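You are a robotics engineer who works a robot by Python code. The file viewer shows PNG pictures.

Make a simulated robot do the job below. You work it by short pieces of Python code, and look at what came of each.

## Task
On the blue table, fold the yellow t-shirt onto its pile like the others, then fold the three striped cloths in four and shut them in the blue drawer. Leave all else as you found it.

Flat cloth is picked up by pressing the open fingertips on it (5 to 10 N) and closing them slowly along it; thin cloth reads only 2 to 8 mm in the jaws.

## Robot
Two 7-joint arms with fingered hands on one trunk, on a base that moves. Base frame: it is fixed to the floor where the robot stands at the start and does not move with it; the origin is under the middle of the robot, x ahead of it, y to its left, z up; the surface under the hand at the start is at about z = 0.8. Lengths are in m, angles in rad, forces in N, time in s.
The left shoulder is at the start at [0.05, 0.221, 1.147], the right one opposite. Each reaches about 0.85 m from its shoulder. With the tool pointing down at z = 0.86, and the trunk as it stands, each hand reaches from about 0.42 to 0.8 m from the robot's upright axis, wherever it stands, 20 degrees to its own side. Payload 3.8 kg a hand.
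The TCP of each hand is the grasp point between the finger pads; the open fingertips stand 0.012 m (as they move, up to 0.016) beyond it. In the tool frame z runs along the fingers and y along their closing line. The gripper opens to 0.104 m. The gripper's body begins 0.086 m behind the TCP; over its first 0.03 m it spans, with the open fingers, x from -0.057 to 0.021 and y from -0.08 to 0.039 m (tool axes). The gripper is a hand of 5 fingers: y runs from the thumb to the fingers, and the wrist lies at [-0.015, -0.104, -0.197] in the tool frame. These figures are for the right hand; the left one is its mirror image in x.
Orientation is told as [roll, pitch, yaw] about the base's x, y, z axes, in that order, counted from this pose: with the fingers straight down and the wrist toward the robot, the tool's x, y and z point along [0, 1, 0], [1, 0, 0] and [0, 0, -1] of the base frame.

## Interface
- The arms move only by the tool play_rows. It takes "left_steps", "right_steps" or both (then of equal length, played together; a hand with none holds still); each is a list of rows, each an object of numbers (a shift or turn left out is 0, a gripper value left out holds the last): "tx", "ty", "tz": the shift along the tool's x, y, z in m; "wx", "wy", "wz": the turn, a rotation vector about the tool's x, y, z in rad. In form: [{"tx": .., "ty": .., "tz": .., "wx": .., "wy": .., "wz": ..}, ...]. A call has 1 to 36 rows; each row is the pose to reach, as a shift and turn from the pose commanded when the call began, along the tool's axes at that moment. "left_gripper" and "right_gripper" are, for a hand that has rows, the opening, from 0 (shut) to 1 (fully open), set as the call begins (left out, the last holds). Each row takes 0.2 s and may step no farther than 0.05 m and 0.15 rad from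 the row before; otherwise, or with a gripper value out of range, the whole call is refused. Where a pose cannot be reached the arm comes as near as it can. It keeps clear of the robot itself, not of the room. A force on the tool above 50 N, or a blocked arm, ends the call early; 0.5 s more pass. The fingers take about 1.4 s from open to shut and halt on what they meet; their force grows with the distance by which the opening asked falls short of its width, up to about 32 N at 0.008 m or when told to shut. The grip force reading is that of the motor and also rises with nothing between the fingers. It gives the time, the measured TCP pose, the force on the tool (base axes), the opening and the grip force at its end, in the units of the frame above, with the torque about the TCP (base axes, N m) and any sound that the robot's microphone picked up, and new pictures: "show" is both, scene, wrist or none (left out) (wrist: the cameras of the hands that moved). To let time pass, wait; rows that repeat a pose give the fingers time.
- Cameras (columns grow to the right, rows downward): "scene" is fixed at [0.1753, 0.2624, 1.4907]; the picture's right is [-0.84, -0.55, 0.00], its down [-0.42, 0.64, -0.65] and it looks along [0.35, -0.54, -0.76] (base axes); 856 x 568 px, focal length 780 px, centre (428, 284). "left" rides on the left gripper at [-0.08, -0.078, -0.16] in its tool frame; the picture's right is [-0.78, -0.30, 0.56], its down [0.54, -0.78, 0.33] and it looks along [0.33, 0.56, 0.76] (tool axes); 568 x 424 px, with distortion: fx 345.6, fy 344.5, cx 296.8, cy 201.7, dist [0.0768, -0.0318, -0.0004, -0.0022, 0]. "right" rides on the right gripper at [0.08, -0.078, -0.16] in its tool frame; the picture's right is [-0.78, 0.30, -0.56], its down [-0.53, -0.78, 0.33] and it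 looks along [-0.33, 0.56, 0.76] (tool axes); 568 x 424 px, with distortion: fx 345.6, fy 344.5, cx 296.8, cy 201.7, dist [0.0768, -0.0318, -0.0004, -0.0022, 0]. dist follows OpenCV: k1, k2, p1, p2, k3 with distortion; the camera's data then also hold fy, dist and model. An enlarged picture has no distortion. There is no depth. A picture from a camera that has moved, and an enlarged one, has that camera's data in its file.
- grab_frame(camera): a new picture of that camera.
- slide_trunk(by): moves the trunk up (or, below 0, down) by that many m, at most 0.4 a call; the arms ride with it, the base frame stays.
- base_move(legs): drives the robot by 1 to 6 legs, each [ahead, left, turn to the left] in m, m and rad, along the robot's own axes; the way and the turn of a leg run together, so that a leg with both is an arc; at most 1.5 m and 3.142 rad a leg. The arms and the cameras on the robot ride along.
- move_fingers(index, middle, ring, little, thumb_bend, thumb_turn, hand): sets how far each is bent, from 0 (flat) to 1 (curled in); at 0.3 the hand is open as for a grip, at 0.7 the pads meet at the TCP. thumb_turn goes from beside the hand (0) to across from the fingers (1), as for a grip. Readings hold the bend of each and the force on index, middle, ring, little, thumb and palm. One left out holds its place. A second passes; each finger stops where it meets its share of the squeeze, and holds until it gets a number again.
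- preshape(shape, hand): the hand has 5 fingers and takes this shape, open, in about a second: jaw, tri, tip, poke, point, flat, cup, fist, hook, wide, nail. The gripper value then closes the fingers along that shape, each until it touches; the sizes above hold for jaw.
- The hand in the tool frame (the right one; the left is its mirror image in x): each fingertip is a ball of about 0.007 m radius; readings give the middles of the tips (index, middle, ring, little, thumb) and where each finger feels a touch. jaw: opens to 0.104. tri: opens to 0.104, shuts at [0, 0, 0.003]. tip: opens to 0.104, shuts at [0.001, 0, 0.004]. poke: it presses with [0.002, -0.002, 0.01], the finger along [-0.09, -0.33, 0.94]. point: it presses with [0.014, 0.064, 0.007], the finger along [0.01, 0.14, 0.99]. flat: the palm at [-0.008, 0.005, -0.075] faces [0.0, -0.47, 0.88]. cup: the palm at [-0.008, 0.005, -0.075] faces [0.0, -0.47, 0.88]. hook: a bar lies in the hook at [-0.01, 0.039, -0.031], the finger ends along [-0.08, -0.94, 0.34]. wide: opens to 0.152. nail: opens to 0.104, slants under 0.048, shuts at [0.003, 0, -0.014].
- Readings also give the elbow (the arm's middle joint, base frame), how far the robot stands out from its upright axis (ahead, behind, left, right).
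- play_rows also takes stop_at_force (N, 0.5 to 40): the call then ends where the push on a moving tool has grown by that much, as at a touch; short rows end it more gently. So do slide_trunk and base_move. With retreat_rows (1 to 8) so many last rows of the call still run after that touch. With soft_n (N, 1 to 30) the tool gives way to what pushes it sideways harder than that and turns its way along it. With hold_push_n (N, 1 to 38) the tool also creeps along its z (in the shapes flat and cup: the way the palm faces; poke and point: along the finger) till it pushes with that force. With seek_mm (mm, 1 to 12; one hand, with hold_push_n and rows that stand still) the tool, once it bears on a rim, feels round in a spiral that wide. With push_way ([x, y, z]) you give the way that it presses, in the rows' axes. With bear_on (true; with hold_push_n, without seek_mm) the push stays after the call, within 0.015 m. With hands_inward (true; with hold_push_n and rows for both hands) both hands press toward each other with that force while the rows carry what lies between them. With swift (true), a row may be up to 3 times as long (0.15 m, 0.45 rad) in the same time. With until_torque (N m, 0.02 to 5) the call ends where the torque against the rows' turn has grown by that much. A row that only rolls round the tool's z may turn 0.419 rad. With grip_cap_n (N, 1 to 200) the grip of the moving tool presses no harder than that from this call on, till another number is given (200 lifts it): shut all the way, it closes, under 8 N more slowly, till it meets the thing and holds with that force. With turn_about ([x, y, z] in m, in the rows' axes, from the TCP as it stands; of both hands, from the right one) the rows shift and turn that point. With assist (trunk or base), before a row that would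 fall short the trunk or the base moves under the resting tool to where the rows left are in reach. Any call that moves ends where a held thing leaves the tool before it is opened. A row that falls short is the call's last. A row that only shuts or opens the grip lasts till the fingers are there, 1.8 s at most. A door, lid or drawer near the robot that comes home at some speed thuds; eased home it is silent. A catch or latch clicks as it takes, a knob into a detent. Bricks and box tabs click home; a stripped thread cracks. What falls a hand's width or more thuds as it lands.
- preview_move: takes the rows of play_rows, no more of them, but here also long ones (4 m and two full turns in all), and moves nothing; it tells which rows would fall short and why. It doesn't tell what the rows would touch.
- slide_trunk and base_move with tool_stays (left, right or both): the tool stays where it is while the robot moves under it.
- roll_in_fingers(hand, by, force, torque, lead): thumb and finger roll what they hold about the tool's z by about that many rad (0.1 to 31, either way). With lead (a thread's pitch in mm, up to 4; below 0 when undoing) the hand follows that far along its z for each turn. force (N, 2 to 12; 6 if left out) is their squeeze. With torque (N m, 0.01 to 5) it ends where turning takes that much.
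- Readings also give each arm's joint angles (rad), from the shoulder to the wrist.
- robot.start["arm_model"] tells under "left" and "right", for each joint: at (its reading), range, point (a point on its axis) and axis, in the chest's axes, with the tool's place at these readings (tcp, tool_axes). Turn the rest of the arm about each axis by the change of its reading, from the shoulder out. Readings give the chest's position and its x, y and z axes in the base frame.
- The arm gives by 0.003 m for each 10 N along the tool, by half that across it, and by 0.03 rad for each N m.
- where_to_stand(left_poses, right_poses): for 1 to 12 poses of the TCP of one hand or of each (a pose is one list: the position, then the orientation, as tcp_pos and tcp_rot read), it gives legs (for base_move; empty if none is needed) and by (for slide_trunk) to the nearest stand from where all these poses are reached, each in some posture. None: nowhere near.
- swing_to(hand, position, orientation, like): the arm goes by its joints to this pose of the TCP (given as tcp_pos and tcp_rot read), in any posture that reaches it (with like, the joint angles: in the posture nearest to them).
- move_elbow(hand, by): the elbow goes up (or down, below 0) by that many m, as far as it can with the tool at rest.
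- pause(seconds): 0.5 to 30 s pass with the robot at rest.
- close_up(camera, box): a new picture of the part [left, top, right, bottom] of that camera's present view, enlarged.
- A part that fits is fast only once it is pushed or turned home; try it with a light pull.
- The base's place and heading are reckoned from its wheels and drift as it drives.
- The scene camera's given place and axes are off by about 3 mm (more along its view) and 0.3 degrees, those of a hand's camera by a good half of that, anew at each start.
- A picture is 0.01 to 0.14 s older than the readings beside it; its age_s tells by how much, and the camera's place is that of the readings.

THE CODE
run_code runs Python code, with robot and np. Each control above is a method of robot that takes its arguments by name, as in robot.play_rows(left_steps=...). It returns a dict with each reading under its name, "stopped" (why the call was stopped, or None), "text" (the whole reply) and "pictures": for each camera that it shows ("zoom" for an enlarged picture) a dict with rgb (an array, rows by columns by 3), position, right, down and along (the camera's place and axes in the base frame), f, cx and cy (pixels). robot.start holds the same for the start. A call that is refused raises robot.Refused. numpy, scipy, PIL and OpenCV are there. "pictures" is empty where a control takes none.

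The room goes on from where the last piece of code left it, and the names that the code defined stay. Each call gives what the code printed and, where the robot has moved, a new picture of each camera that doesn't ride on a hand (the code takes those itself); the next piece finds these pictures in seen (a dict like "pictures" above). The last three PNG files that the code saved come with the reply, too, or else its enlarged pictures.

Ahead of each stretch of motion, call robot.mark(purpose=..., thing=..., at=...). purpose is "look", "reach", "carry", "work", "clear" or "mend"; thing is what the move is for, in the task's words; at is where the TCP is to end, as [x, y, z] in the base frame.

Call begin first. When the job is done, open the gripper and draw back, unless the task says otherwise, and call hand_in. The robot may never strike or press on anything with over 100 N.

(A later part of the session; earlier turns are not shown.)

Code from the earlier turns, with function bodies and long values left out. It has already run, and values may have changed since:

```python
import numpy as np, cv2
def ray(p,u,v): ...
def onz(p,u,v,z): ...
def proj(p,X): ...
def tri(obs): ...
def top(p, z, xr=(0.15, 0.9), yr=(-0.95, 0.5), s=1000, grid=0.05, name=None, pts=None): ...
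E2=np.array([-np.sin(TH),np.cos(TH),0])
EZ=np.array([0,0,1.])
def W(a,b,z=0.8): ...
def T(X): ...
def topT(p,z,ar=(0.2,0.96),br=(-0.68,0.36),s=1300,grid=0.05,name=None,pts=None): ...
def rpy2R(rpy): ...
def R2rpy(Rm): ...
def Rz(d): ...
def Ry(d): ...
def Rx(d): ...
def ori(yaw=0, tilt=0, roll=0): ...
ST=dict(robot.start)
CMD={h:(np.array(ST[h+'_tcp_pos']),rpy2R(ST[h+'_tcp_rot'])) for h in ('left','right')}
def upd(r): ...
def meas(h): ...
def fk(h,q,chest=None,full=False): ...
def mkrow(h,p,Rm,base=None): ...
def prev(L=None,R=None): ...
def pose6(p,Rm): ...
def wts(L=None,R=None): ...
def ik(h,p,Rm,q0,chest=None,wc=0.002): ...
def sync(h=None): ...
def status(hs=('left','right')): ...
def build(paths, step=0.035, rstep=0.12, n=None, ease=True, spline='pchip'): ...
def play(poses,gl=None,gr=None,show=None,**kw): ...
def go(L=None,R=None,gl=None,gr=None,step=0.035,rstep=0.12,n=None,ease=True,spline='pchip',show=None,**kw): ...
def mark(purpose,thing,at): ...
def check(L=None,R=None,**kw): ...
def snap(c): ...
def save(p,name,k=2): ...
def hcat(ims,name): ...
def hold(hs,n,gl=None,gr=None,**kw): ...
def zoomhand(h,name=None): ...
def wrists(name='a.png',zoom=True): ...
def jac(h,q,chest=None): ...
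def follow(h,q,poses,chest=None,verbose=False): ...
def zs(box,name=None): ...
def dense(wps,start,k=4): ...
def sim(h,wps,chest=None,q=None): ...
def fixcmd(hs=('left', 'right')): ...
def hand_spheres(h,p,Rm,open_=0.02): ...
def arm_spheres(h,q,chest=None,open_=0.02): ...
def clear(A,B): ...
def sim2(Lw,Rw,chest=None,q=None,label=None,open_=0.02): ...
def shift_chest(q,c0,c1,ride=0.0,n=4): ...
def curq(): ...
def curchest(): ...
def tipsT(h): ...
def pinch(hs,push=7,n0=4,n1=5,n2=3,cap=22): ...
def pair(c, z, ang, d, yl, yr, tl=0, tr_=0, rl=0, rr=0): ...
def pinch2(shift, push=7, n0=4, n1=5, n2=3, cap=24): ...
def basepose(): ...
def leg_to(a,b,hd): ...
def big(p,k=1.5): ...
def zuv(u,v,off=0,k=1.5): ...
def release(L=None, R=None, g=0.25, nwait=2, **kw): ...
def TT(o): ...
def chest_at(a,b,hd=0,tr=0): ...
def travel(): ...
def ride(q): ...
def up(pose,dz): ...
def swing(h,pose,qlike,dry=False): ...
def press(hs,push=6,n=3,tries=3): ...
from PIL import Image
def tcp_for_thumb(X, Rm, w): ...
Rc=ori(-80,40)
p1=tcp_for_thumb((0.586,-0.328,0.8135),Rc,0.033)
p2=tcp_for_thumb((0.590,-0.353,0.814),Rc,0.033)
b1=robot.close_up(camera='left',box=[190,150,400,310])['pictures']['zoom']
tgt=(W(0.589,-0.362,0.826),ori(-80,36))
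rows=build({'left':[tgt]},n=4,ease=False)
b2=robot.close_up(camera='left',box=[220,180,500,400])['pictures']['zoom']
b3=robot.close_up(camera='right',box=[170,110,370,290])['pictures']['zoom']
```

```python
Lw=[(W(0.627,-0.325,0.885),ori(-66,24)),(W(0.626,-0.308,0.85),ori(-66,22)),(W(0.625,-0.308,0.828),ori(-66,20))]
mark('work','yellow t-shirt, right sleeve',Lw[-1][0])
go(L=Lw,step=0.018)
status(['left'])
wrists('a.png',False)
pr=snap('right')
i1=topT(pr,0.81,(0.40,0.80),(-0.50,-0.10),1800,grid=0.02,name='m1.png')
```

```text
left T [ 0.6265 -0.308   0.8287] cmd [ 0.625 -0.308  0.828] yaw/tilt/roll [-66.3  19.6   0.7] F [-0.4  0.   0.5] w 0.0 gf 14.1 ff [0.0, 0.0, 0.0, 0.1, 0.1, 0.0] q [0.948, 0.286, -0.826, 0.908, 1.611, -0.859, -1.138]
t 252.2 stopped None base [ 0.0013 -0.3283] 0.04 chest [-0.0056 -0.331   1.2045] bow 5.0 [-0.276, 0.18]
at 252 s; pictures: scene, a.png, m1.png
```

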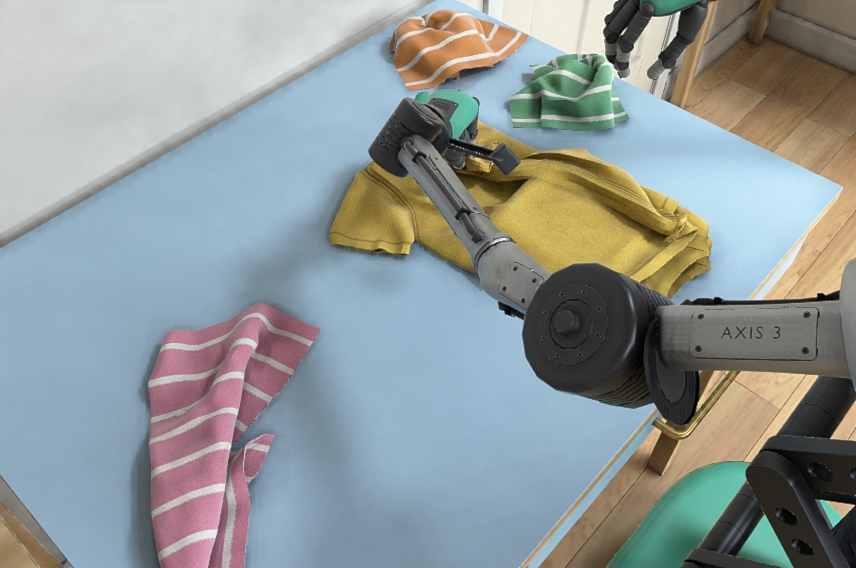

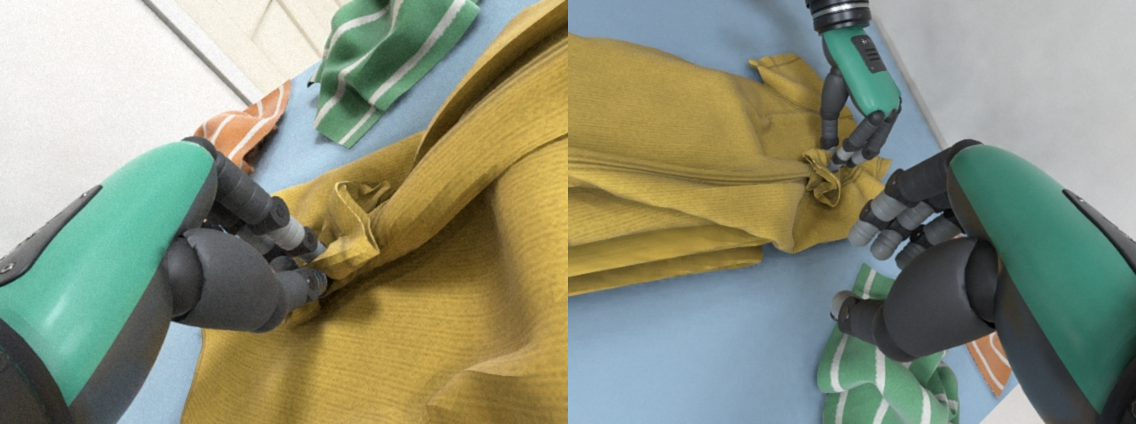

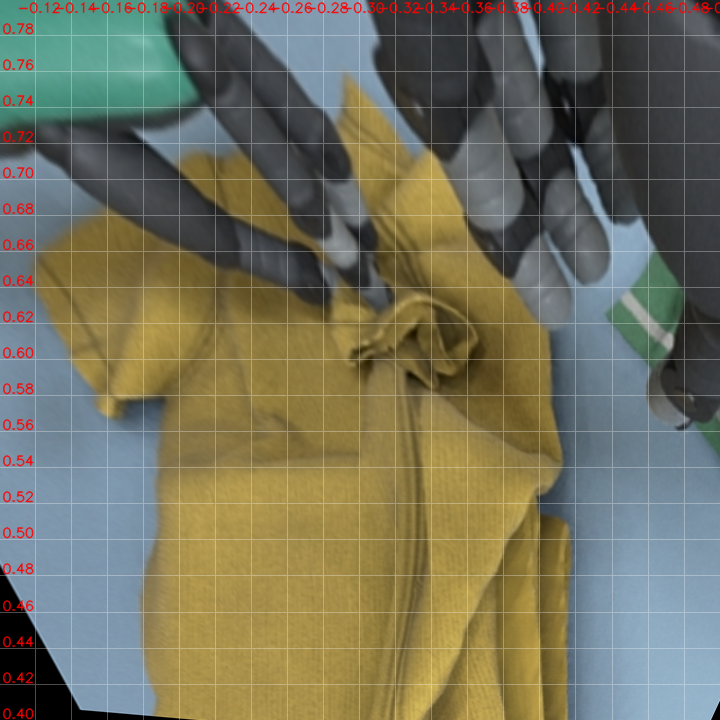

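```python
pl_=(W(0.625,-0.314,0.826),ori(-66,20))
Lw=[pl_,(W(0.620,-0.290,0.838),ori(-66,20)),(W(0.59,-0.25,0.895),ori(-68,20)),(W(0.47,-0.18,0.915),ori(-72,20)),(W(0.375,-0.165,0.885),ori(-75,20))]
sim2(Lw,[CMD['right']]*len(Lw))
mark('reach','yellow t-shirt, left hem corner',Lw[-1][0])
release(L=Lw,g=0.3,nwait=3,step=0.04)
status(['left'])
pl=snap('left'); pr=snap('right')
Image.fromarray(cv2.resize(pl['rgb'],None,fx=2,fy=2,interpolation=cv2.INTER_CUBIC)).save('a.png')
z=zs((320,60,760,352),'b.png')
```

```text
l: err 0.000@2 marg 0.45 j4@4 elb [ 0.26 -0.03  1.03] | r: err 0.000@0 marg 0.51 j4@4 elb [ 0.15 -0.79  1.07] |  clear (0.161, 6, 3) @ 0
left T [ 0.3757 -0.1657  0.8849] cmd [ 0.375 -0.165  0.885] yaw/tilt/roll [-75.1  19.7   0.8] F [-0.4  0.  -0.2] w 0.0312 gf 0.0 ff [0.1, 0.0, 0.0, 0.1, 0.1, 0.0] q [0.183, 1.255, -0.476, 2.07, 1.979, -0.749, -1.141]
t 255.3 stopped None base [ 0.0013 -0.3284] 0.04 chest [-0.0057 -0.3309  1.2048] bow 5.0 [-0.276, 0.18]
at 255 s; pictures: scene, a.png, b.png
```

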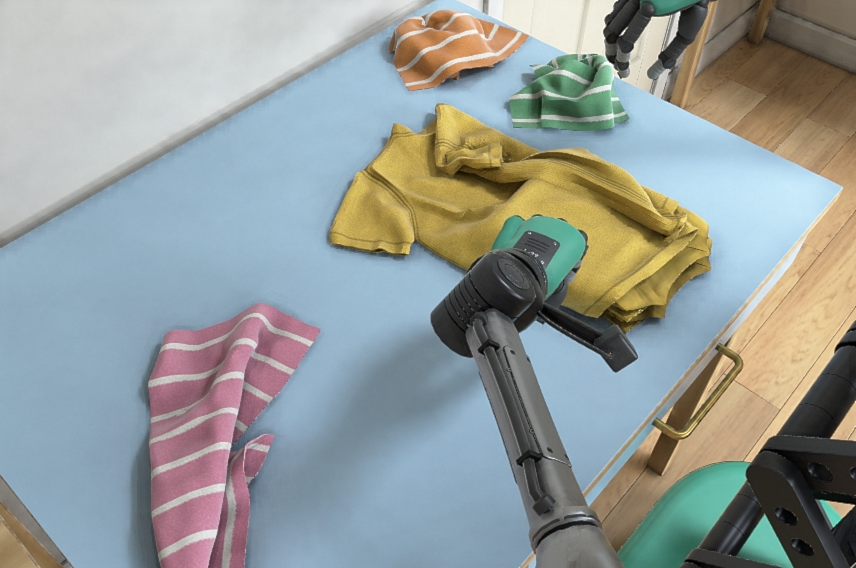

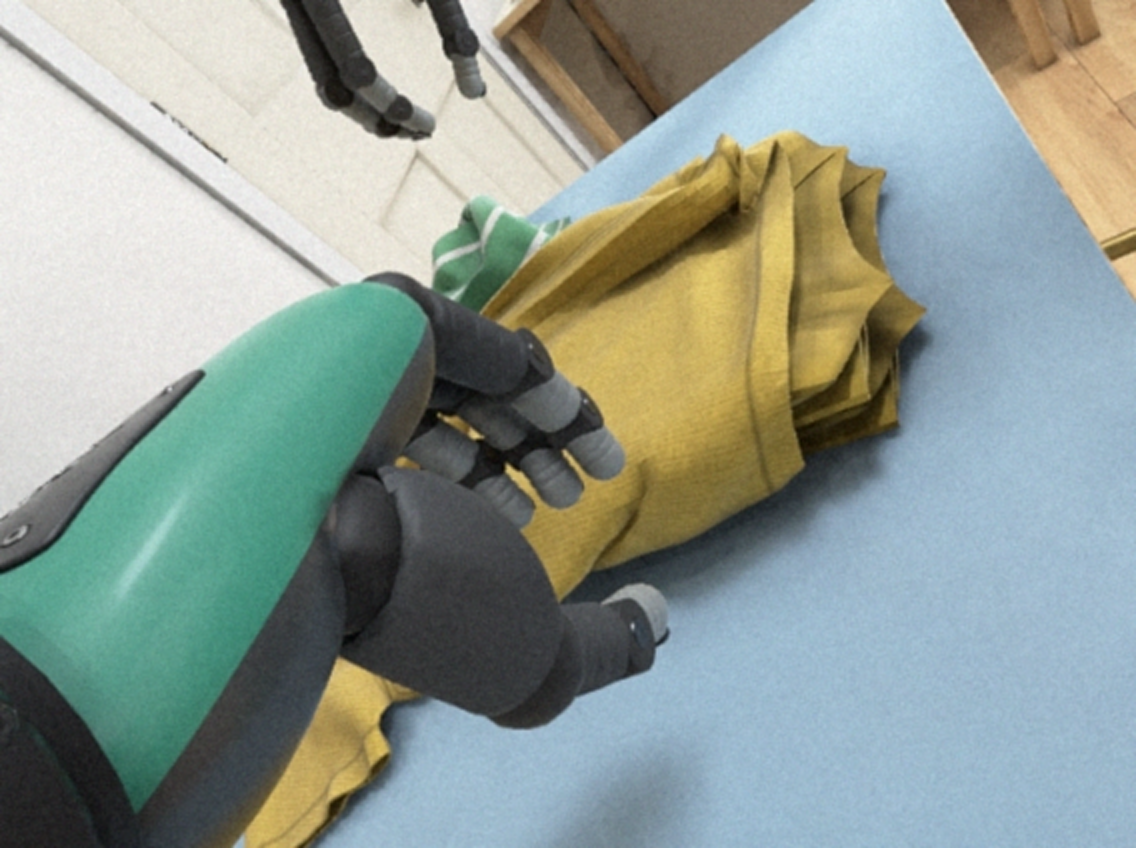

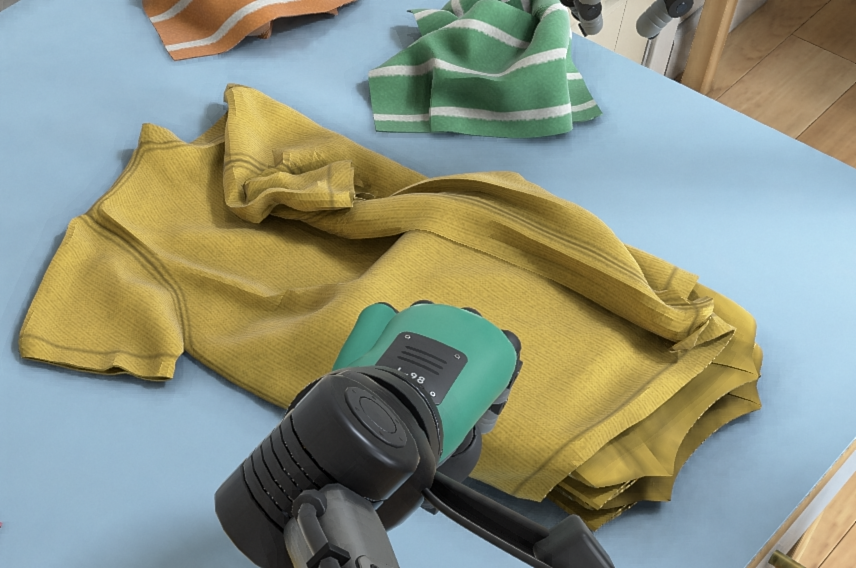

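```python
a=robot.close_up(camera='left',box=[280,160,480,310])['pictures']['zoom']
z2=zs((550,270,670,350))
hcat([cv2.resize(a['rgb'],None,fx=1.5,fy=1.5,interpolation=cv2.INTER_CUBIC),z2['rgb']],'m1.png')
print(TT([(pl,803/2,465/2),(z,541,499)]))
for uv in [(803,465),(772,494),(680,542),(595,570),(805,452),(897,428)]:
    print(uv,[T(onz(pl,uv[0]/2,uv[1]/2,zz)).round(3).tolist() for zz in (0.802,0.815,0.825)])
```

```text
(array([ 0.349 , -0.226 ,  0.8134]), array([0.0004, 0.0004]))
(803, 465) [[0.354, -0.235, 0.802], [0.348, -0.224, 0.815], [0.344, -0.216, 0.825]]
(772, 494) [[0.368, -0.226, 0.802], [0.361, -0.216, 0.815], [0.356, -0.208, 0.825]]
(680, 542) [[0.411, -0.217, 0.802], [0.401, -0.207, 0.815], [0.394, -0.2, 0.825]]
(595, 570) [[0.457, -0.216, 0.802], [0.444, -0.206, 0.815], [0.435, -0.199, 0.825]]
(805, 452) [[0.353, -0.241, 0.802], [0.347, -0.23, 0.815], [0.343, -0.221, 0.825]]
(897, 428) [[0.318, -0.237, 0.802], [0.314, -0.227, 0.815], [0.312, -0.218, 0.825]]
at 255 s; pictures: m1.png
```

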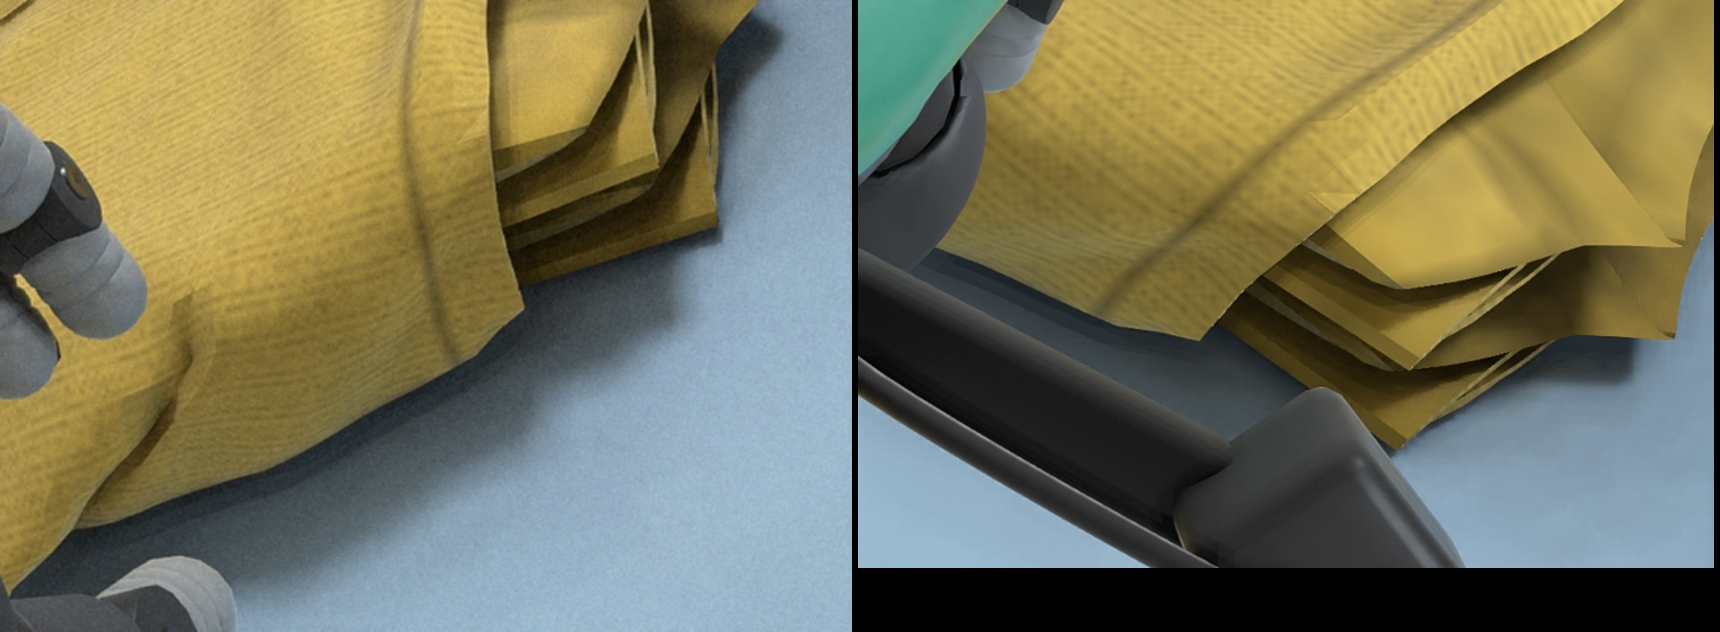

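```python
i1=topT(z,0.806,(0.50,0.80),(-0.48,-0.06),2400,grid=0.02)
i2=topT(pr,0.806,(0.50,0.80),(-0.48,-0.06),2400,grid=0.02)
Image.fromarray(np.vstack([i1,i2])).save('m1.png')
```

```text
at 255 s; pictures: m1.png
```

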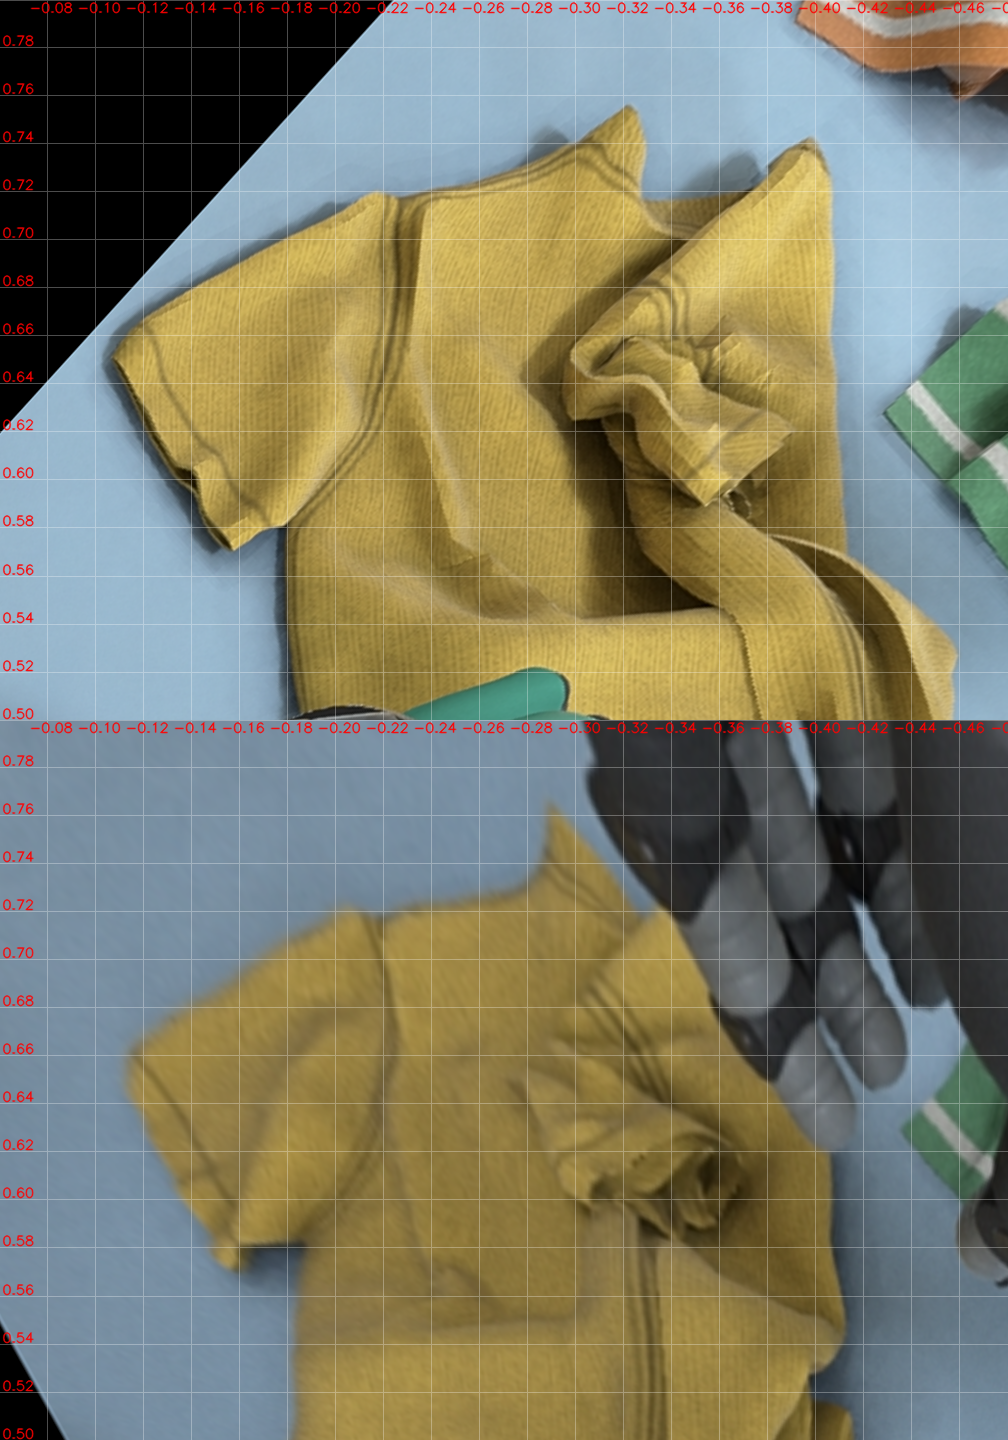

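```python
for bb,tr in [(-0.24,0.05),(-0.22,0.05),(-0.20,0.05),(-0.22,0.0)]:
  ch=chest_at(0.0013,bb,0.0,tr); db=bb+0.3284; dz=tr-0.05
  for yaw in (85,70):
    L0=(CMD['left'][0]+E2*db+EZ*dz,CMD['left'][1])
    Rw=[(W(0.56,-0.28,0.92),ori(yaw-10,8)),(W(0.607,-0.15,0.86),ori(yaw,3)),(W(0.607,-0.15,0.812),ori(yaw,3)),(W(0.61,-0.21,0.90),ori(yaw-10,5)),(W(0.61,-0.22,0.905),ori(yaw-10,5)),(W(0.61,-0.22,0.905),ori(yaw-10,5)),(W(0.615,-0.28,0.905),ori(yaw-10,5)),(W(0.615,-0.35,0.85),ori(yaw-10,5))]
    Lw=[L0,L0,L0,L0,(W(0.385,-0.195,0.85),ori(-10,6)),(W(0.385,-0.20,0.812),ori(-10,6)),(W(0.355,-0.25,0.925),ori(-60,8)),(W(0.345,-0.32,0.872),ori(-88,12))]
    sim2(Lw,Rw,chest=ch,label=f'{bb} {tr} {yaw}')
```

```text
-0.24 0.05 85 l: err 0.000@4 marg 0.16 j4@4 elb [0.09 0.11 0.94] | r: err 0.017@2 marg -0.02 j4@1 elb [ 0.23 -0.62  1.05] |  clear (0.12, 4, 11) @ 6
-0.24 0.05 70 l: err 0.000@4 marg 0.16 j4@4 elb [0.09 0.11 0.94] | r: err 0.000@2 marg 0.23 j4@2 elb [ 0.22 -0.63  1.04] |  clear (0.094, 7, 11) @ 7
-0.22 0.05 85 l: err 0.000@4 marg 0.17 j4@4 elb [0.1  0.12 0.94] | r: err 0.013@2 marg 0.04 j4@1 elb [ 0.2  -0.63  1.05] |  clear (0.12, 4, 11) @ 6
-0.22 0.05 70 l: err 0.000@4 marg 0.17 j4@4 elb [0.1  0.12 0.94] | r: err 0.000@2 marg 0.33 j4@2 elb [ 0.24 -0.58  1.04] |  clear (0.094, 7, 11) @ 7
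-0.2 0.05 85 l: err 0.000@4 marg 0.17 j4@4 elb [0.11 0.12 0.93] | r: err 0.006@2 marg -0.04 j4@2 elb [ 0.2  -0.61  1.05] |  clear (0.12, 4, 11) @ 6
-0.2 0.05 70 l: err 0.000@4 marg 0.17 j4@4 elb [0.11 0.12 0.93] | r: err 0.000@2 marg 0.40 j4@2 elb [ 0.26 -0.53  1.04] |  clear (0.094, 7, 11) @ 7
-0.22 0.0 85 l: err 0.000@4 marg 0.06 j4@4 elb [0.14 0.12 0.9 ] | r: err 0.000@1 marg 0.36 j4@2 elb [ 0.22 -0.63  1.  ] |  clear (0.12, 4, 11) @ 6
-0.22 0.0 70 l: err 0.000@4 marg 0.06 j4@4 elb [0.14 0.12 0.9 ] | r: err 0.000@1 marg 0.50 j2@2 elb [ 0.21 -0.64  1.  ] |  clear (0.094, 7, 11) @ 7
at 255 s; pictures: none, as the robot has not moved
```

```python
mark('reach','yellow t-shirt, left sleeve',W(0.604,-0.145,0.812))
leg=leg_to(0.0013,-0.22,0); print(leg)
upd(robot.base_move(legs=[leg])); sync(); status()
Rs=ori(70,3)
Rw=[(W(0.56,-0.25,0.92),ori(62,8)),(W(0.603,-0.147,0.853),Rs)]
sim2([CMD['left']]*2,Rw)
go(R=Rw,gr=0.33,step=0.04)
status(['right']); print(tipsT('right'))
a2=robot.close_up(camera='right',box=[150,130,400,350])['pictures']['zoom']
im=a2['rgb'].copy()
for X in tipsT('right')[[0,1,2,4]]:
    X=W(X[0],X[1],0.803); uv=proj(a2,X); cv2.circle(im,(int(uv[0]),int(uv[1])),5,(255,0,0),1)
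Image.fromarray(cv2.resize(im,None,fx=2,fy=2,interpolation=cv2.INTER_CUBIC)).save('m1.png')
```

```text
[2.8661668090007235e-05, 0.1084346781745003, -0.000678943565458473]
left T [ 0.3761 -0.0571  0.8847] cmd [ 0.3761 -0.0571  0.8847] yaw/tilt/roll [-75.1  19.8   0.6] F [-0.2  0.4  0.2] w 0.0312 gf 0.0 ff [0.0, 0.0, 0.1, 0.0, 0.1, 0.0] q [0.187, 1.251, -0.48, 2.07, 1.977, -0.75, -1.138]
right T [ 0.49   -0.3612  0.9444] cmd [ 0.49   -0.3612  0.9444] yaw/tilt/roll [49.9 11.6  0.1] F [-0.4  0.  -0.9] w 0.0251 gf 0.0 ff [0.0, 0.0, 0.0, 0.1, 0.1, 0.0] q [0.658, 0.988, -0.656, 1.997, 1.265, -0.923, -0.178]
t 256.9 stopped None base [-0.0027 -0.2226] -0.13 chest [-0.0054 -0.2209  1.2049] bow 5.0 [-0.276, 0.18]
 l: err 0.000@0 marg 0.44 j4@0 elb [0.07 0.27 1.1 ] | r: err 0.000@1 marg 0.44 j2@1 elb [ 0.22 -0.6   1.04] |  clear (0.126, 4, 11) @ 1
right T [ 0.6029 -0.1488  0.853 ] cmd [ 0.603 -0.147  0.853] yaw/tilt/roll [69.8  3.1  0. ] F [-0.2  0.3 -1. ] w 0.0319 gf 0.1 ff [0.1, 0.0, 0.1, 0.0, 0.1, 0.1] q [1.119, 0.033, -0.948, 0.808, 1.241, -1.018, -0.752]
t 259.2 stopped None base [-0.0027 -0.2231] -0.13 chest [-0.0055 -0.2232  1.2047] bow 5.0 [-0.276, 0.18]
[[ 0.6054 -0.1239  0.8507]
 [ 0.6213 -0.1301  0.8498]
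 [ 0.6379 -0.1349  0.8547]
 [ 0.6519 -0.1398  0.8665]
 [ 0.5944 -0.1725  0.8492]]
at 259 s; pictures: scene, m1.png
```

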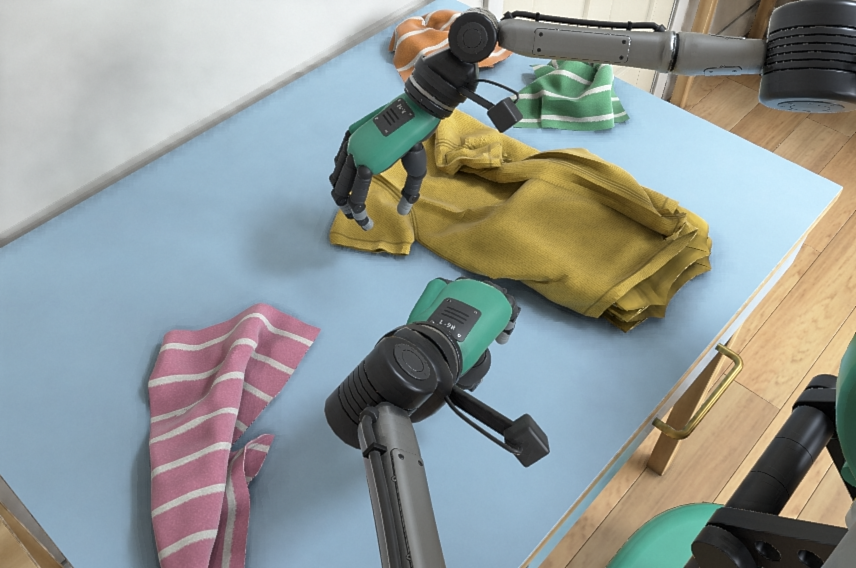

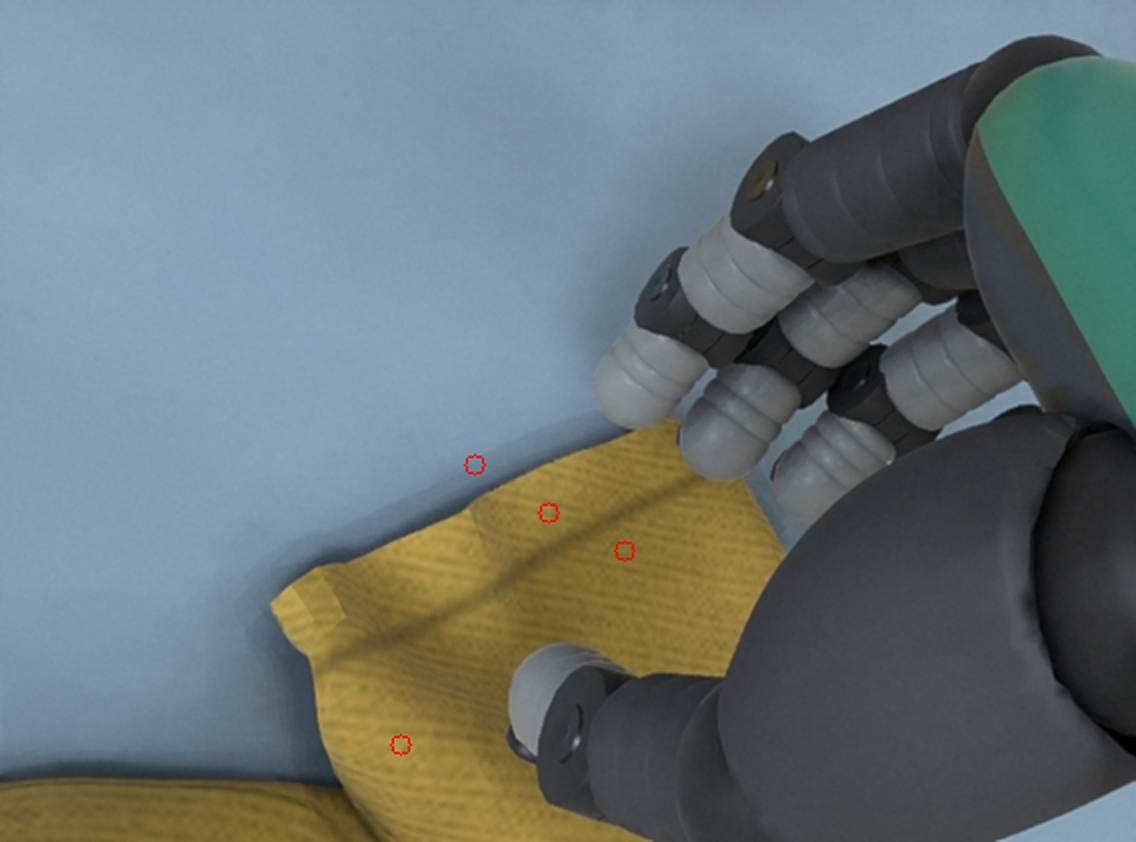

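```python
go(R=[(W(0.607,-0.143,0.825),Rs),(W(0.607,-0.142,0.813),Rs)],step=0.016)
hold(['right'],4,hold_push_n=7); status(['right'])
if ST['right_wrist_force'][2]<4:
    hold(['right'],3,hold_push_n=7); status(['right'])
pinch2({'right':-0.005},push=7,n0=0,cap=15)
print(ST['right_fingertips'])
a3=robot.close_up(camera='right',box=[150,130,400,350])['pictures']['zoom']
z=zs((300,170,460,276))
hcat([a3['rgb'],z['rgb']],'a.png')
```

```text
right T [ 0.6077 -0.1434  0.8094] cmd [ 0.6077 -0.1434  0.8094] yaw/tilt/roll [69.8  3.  -0.2] F [-0.7 -0.4  4.5] w 0.0365 gf 0.9 ff [0.0, 0.1, 0.0, 0.0, 0.1, 0.0] q [1.145, -0.066, -1.012, 0.548, 1.363, -0.908, -0.918]
t 262.0 stopped None base [-0.0027 -0.2231] -0.13 chest [-0.0063 -0.2232  1.2053] bow 4.9 [-0.276, 0.18]
  widths [0.0201]
right T [ 0.6066 -0.1463  0.8061] cmd [ 0.6066 -0.1463  0.8061] yaw/tilt/roll [69.7  3.5 -0.2] F [-0.2 -0.3  5.5] w 0.0099 gf 15.1 ff [1.8, 0.1, 0.0, 0.0, 0.1, 0.1] q [1.129, -0.047, -1.009, 0.576, 1.363, -0.902, -0.918]
t 264.7 stopped None base [-0.0027 -0.2231] -0.13 chest [-0.0062 -0.2231  1.2054] bow 4.9 [-0.276, 0.18]
[[0.0061, 0.0109, 0.0019], [-0.0113, 0.0075, 0.0019], [-0.0281, 0.0069, -0.0001], [-0.0427, 0.0094, -0.0115], [0.001, -0.0038, -0.0007]]
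at 265 s; pictures: scene, a.png
```

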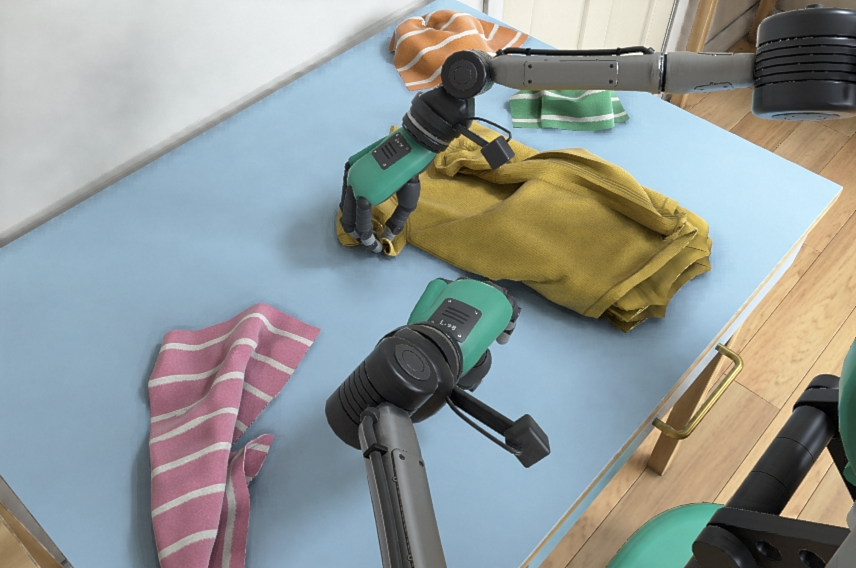

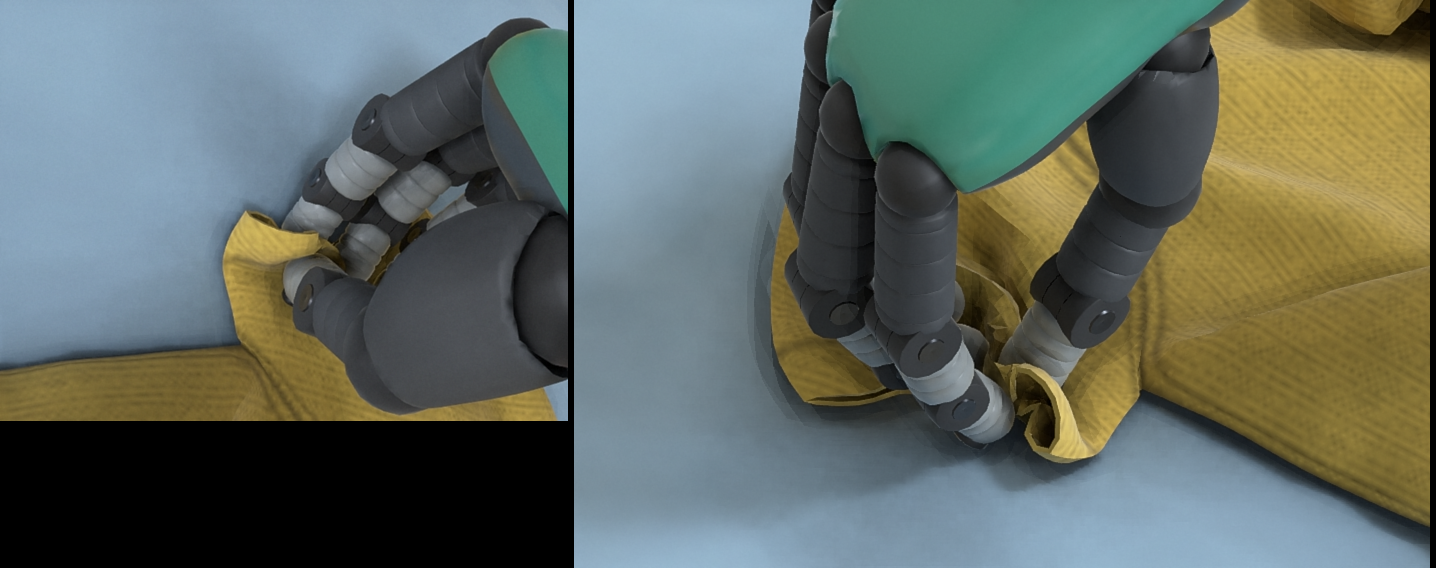

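```python
mark('work','yellow t-shirt, left sleeve',W(0.622,-0.215,0.912))
Rw=[(W(0.610,-0.150,0.84),ori(68,4)),(W(0.617,-0.175,0.885),ori(65,6)),(W(0.622,-0.215,0.912),ori(62,8))]
go(R=Rw,step=0.022)
status(['right'])
pl=snap('left'); z=zs((380,130,700,343))
hcat([pl['rgb'],z['rgb']],'a.png')
```

```text
right T [ 0.6229 -0.2145  0.913 ] cmd [ 0.622 -0.215  0.912] yaw/tilt/roll [62.3  7.7  0.2] F [-0.4  0.  -1.2] w 0.0023 gf 15.2 ff [0.0, 0.0, 0.0, 0.1, 0.1, 0.0] q [1.126, 0.278, -0.934, 1.08, 1.302, -1.019, -0.585]
t 267.2 stopped None base [-0.0027 -0.2231] -0.13 chest [-0.0053 -0.223   1.2056] bow 4.9 [-0.276, 0.18]
at 267 s; pictures: scene, a.png
```

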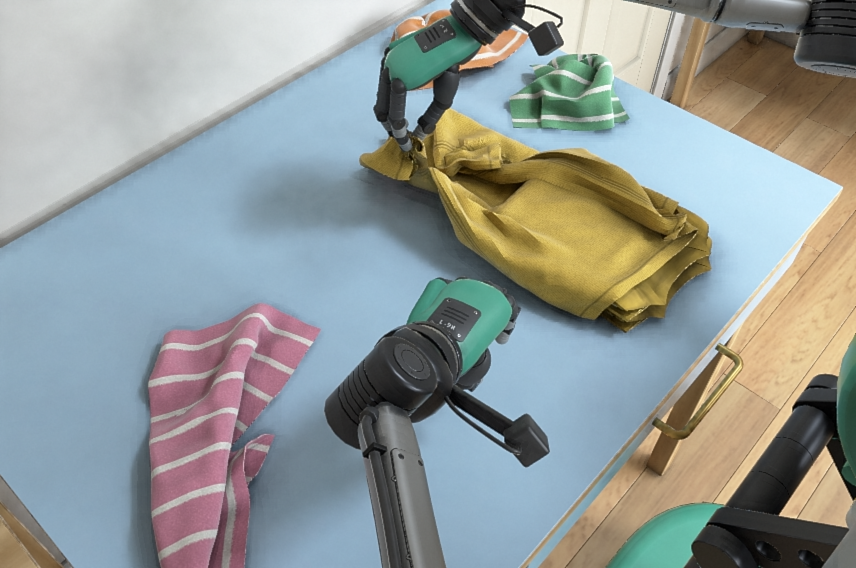

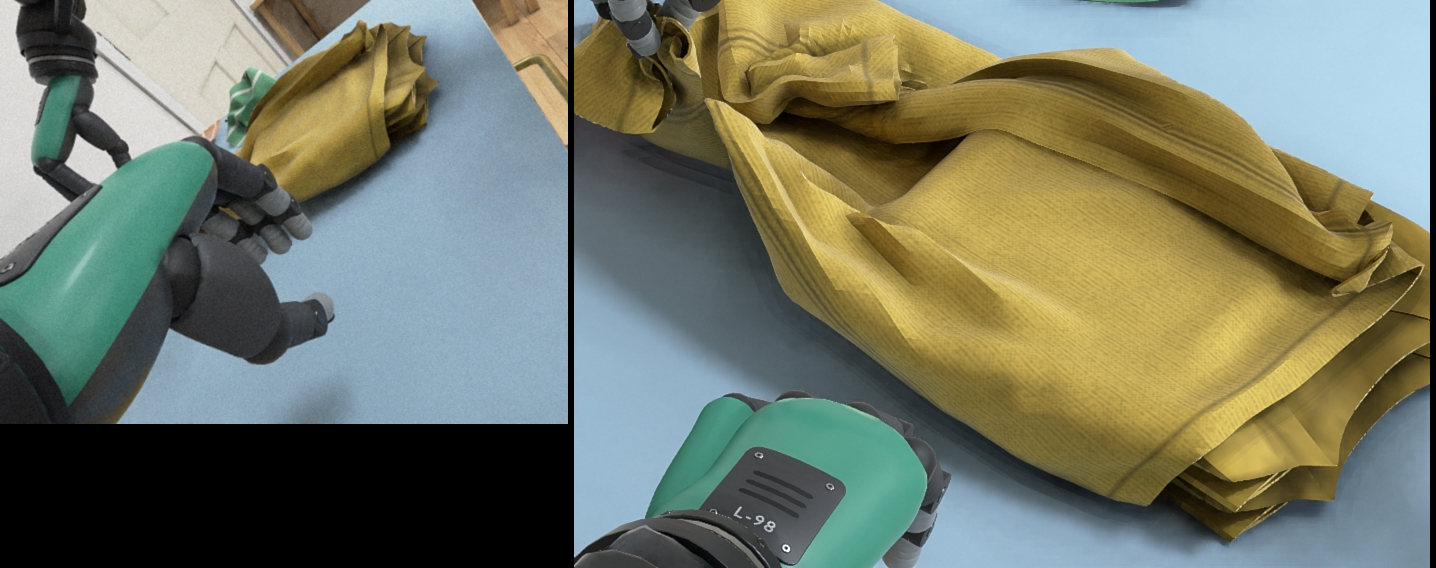

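```python
Rw=[(W(0.626,-0.185,0.94),ori(62,8))]
mark('work','yellow t-shirt, left sleeve',Rw[-1][0])
go(R=Rw,step=0.015)
status(['right'])
pl=snap('left'); z=zs((340,90,700,330))
hcat([pl['rgb'],z['rgb']],'a.png')
```

```text
right T [ 0.6269 -0.1851  0.9405] cmd [ 0.626 -0.185  0.94 ] yaw/tilt/roll [62.3  7.6  0.2] F [-0.5  0.  -1.3] w 0.0023 gf 15.2 ff [0.1, 0.1, 0.0, 0.0, 0.0, 0.1] q [1.204, 0.216, -0.97, 1.037, 1.304, -1.031, -0.525]
t 268.7 stopped None base [-0.0027 -0.2231] -0.13 chest [-0.0053 -0.2229  1.2046] bow 5.0 [-0.276, 0.18]
at 269 s; pictures: scene, a.png
```

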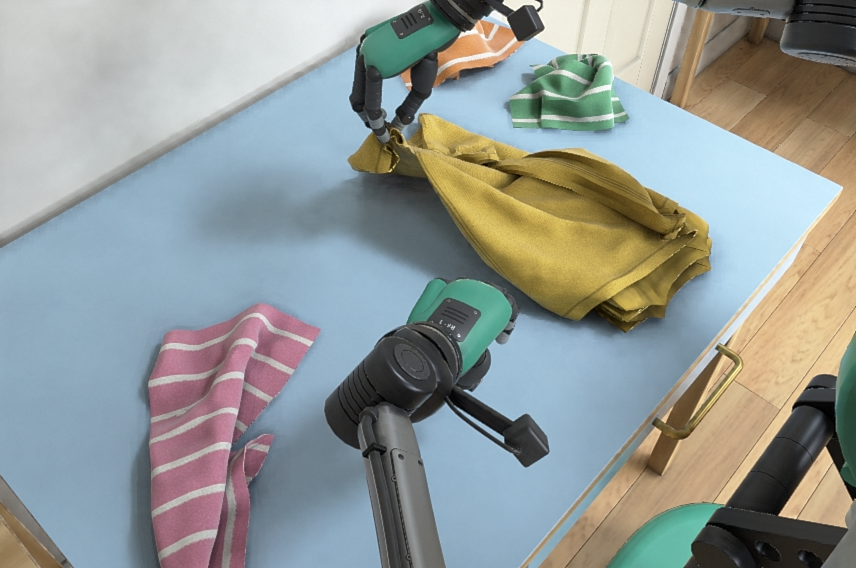

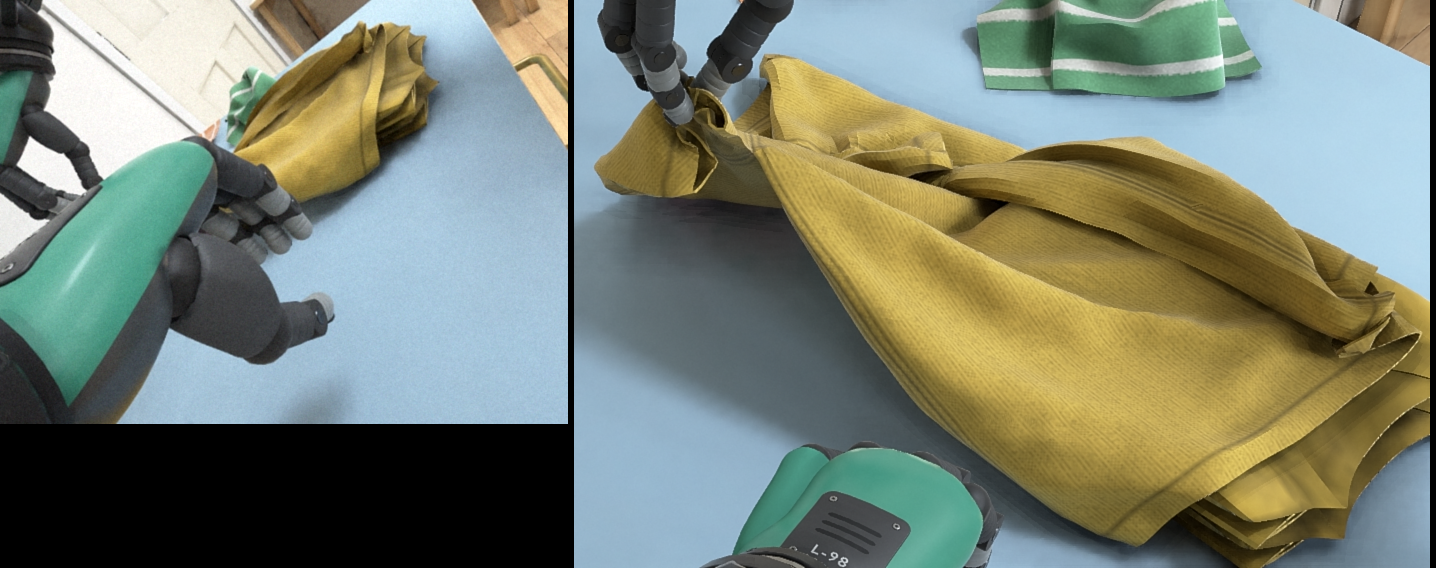

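```python
a=robot.close_up(camera='left',box=[290,100,440,212])['pictures']['zoom']
z2=zs((490,250,640,350))
hcat([cv2.resize(a['rgb'],None,fx=1.5,fy=1.5,interpolation=cv2.INTER_CUBIC),z2['rgb']],'m1.png')
print(TT([(pl,381,166),(z,567,545)]))
i1=topT(a,0.805,(0.28,0.52),(-0.34,-0.12),2800,grid=0.02);i2=topT(z2,0.805,(0.28,0.52),(-0.34,-0.12),2800,grid=0.02)
hcat([i1,i2],'m2.png')
```

```text
(array([ 0.3684, -0.2197,  0.7968]), array([0.0012, 0.0012]))
at 269 s; pictures: m1.png, m2.png
```

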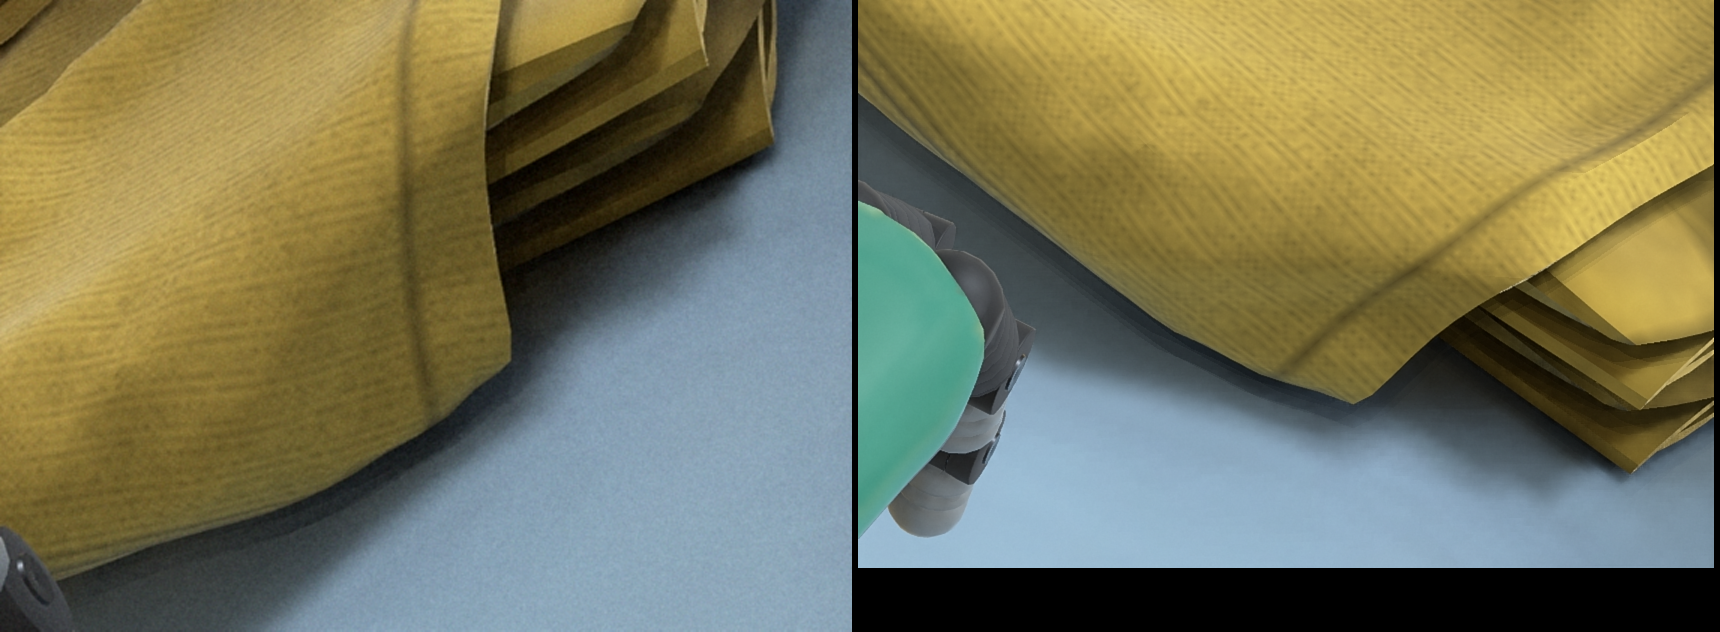

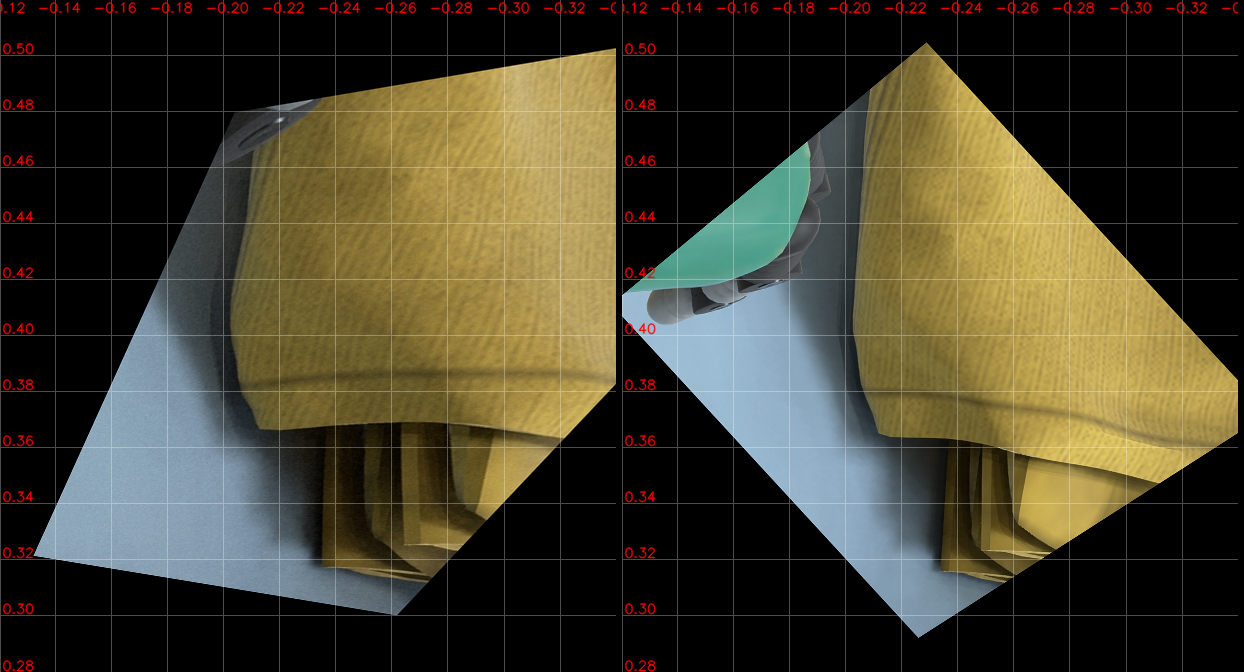

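```python
Lh_=ori(0,6,-5)
Lw=[(W(0.378,-0.15,0.885),ori(-35,10)),(W(0.376,-0.205,0.85),Lh_)]
full=Lw+[(W(0.377,-0.212,0.812),Lh_),(W(0.372,-0.195,0.86),ori(-25,6)),(W(0.355,-0.235,0.92),ori(-60,8)),(W(0.345,-0.31,0.872),ori(-88,12))]
sim2(full,[CMD['right']]*len(full))
check(L=full)
```

```text
l: err 0.000@0 marg 0.12 j4@0 elb [0.1  0.1  0.94] | r: err 0.000@0 marg 0.62 j2@0 elb [ 0.3  -0.48  1.09] |  clear (0.084, 10, 11) @ 5
27 rows; every row is in reach
at 269 s; pictures: scene
```

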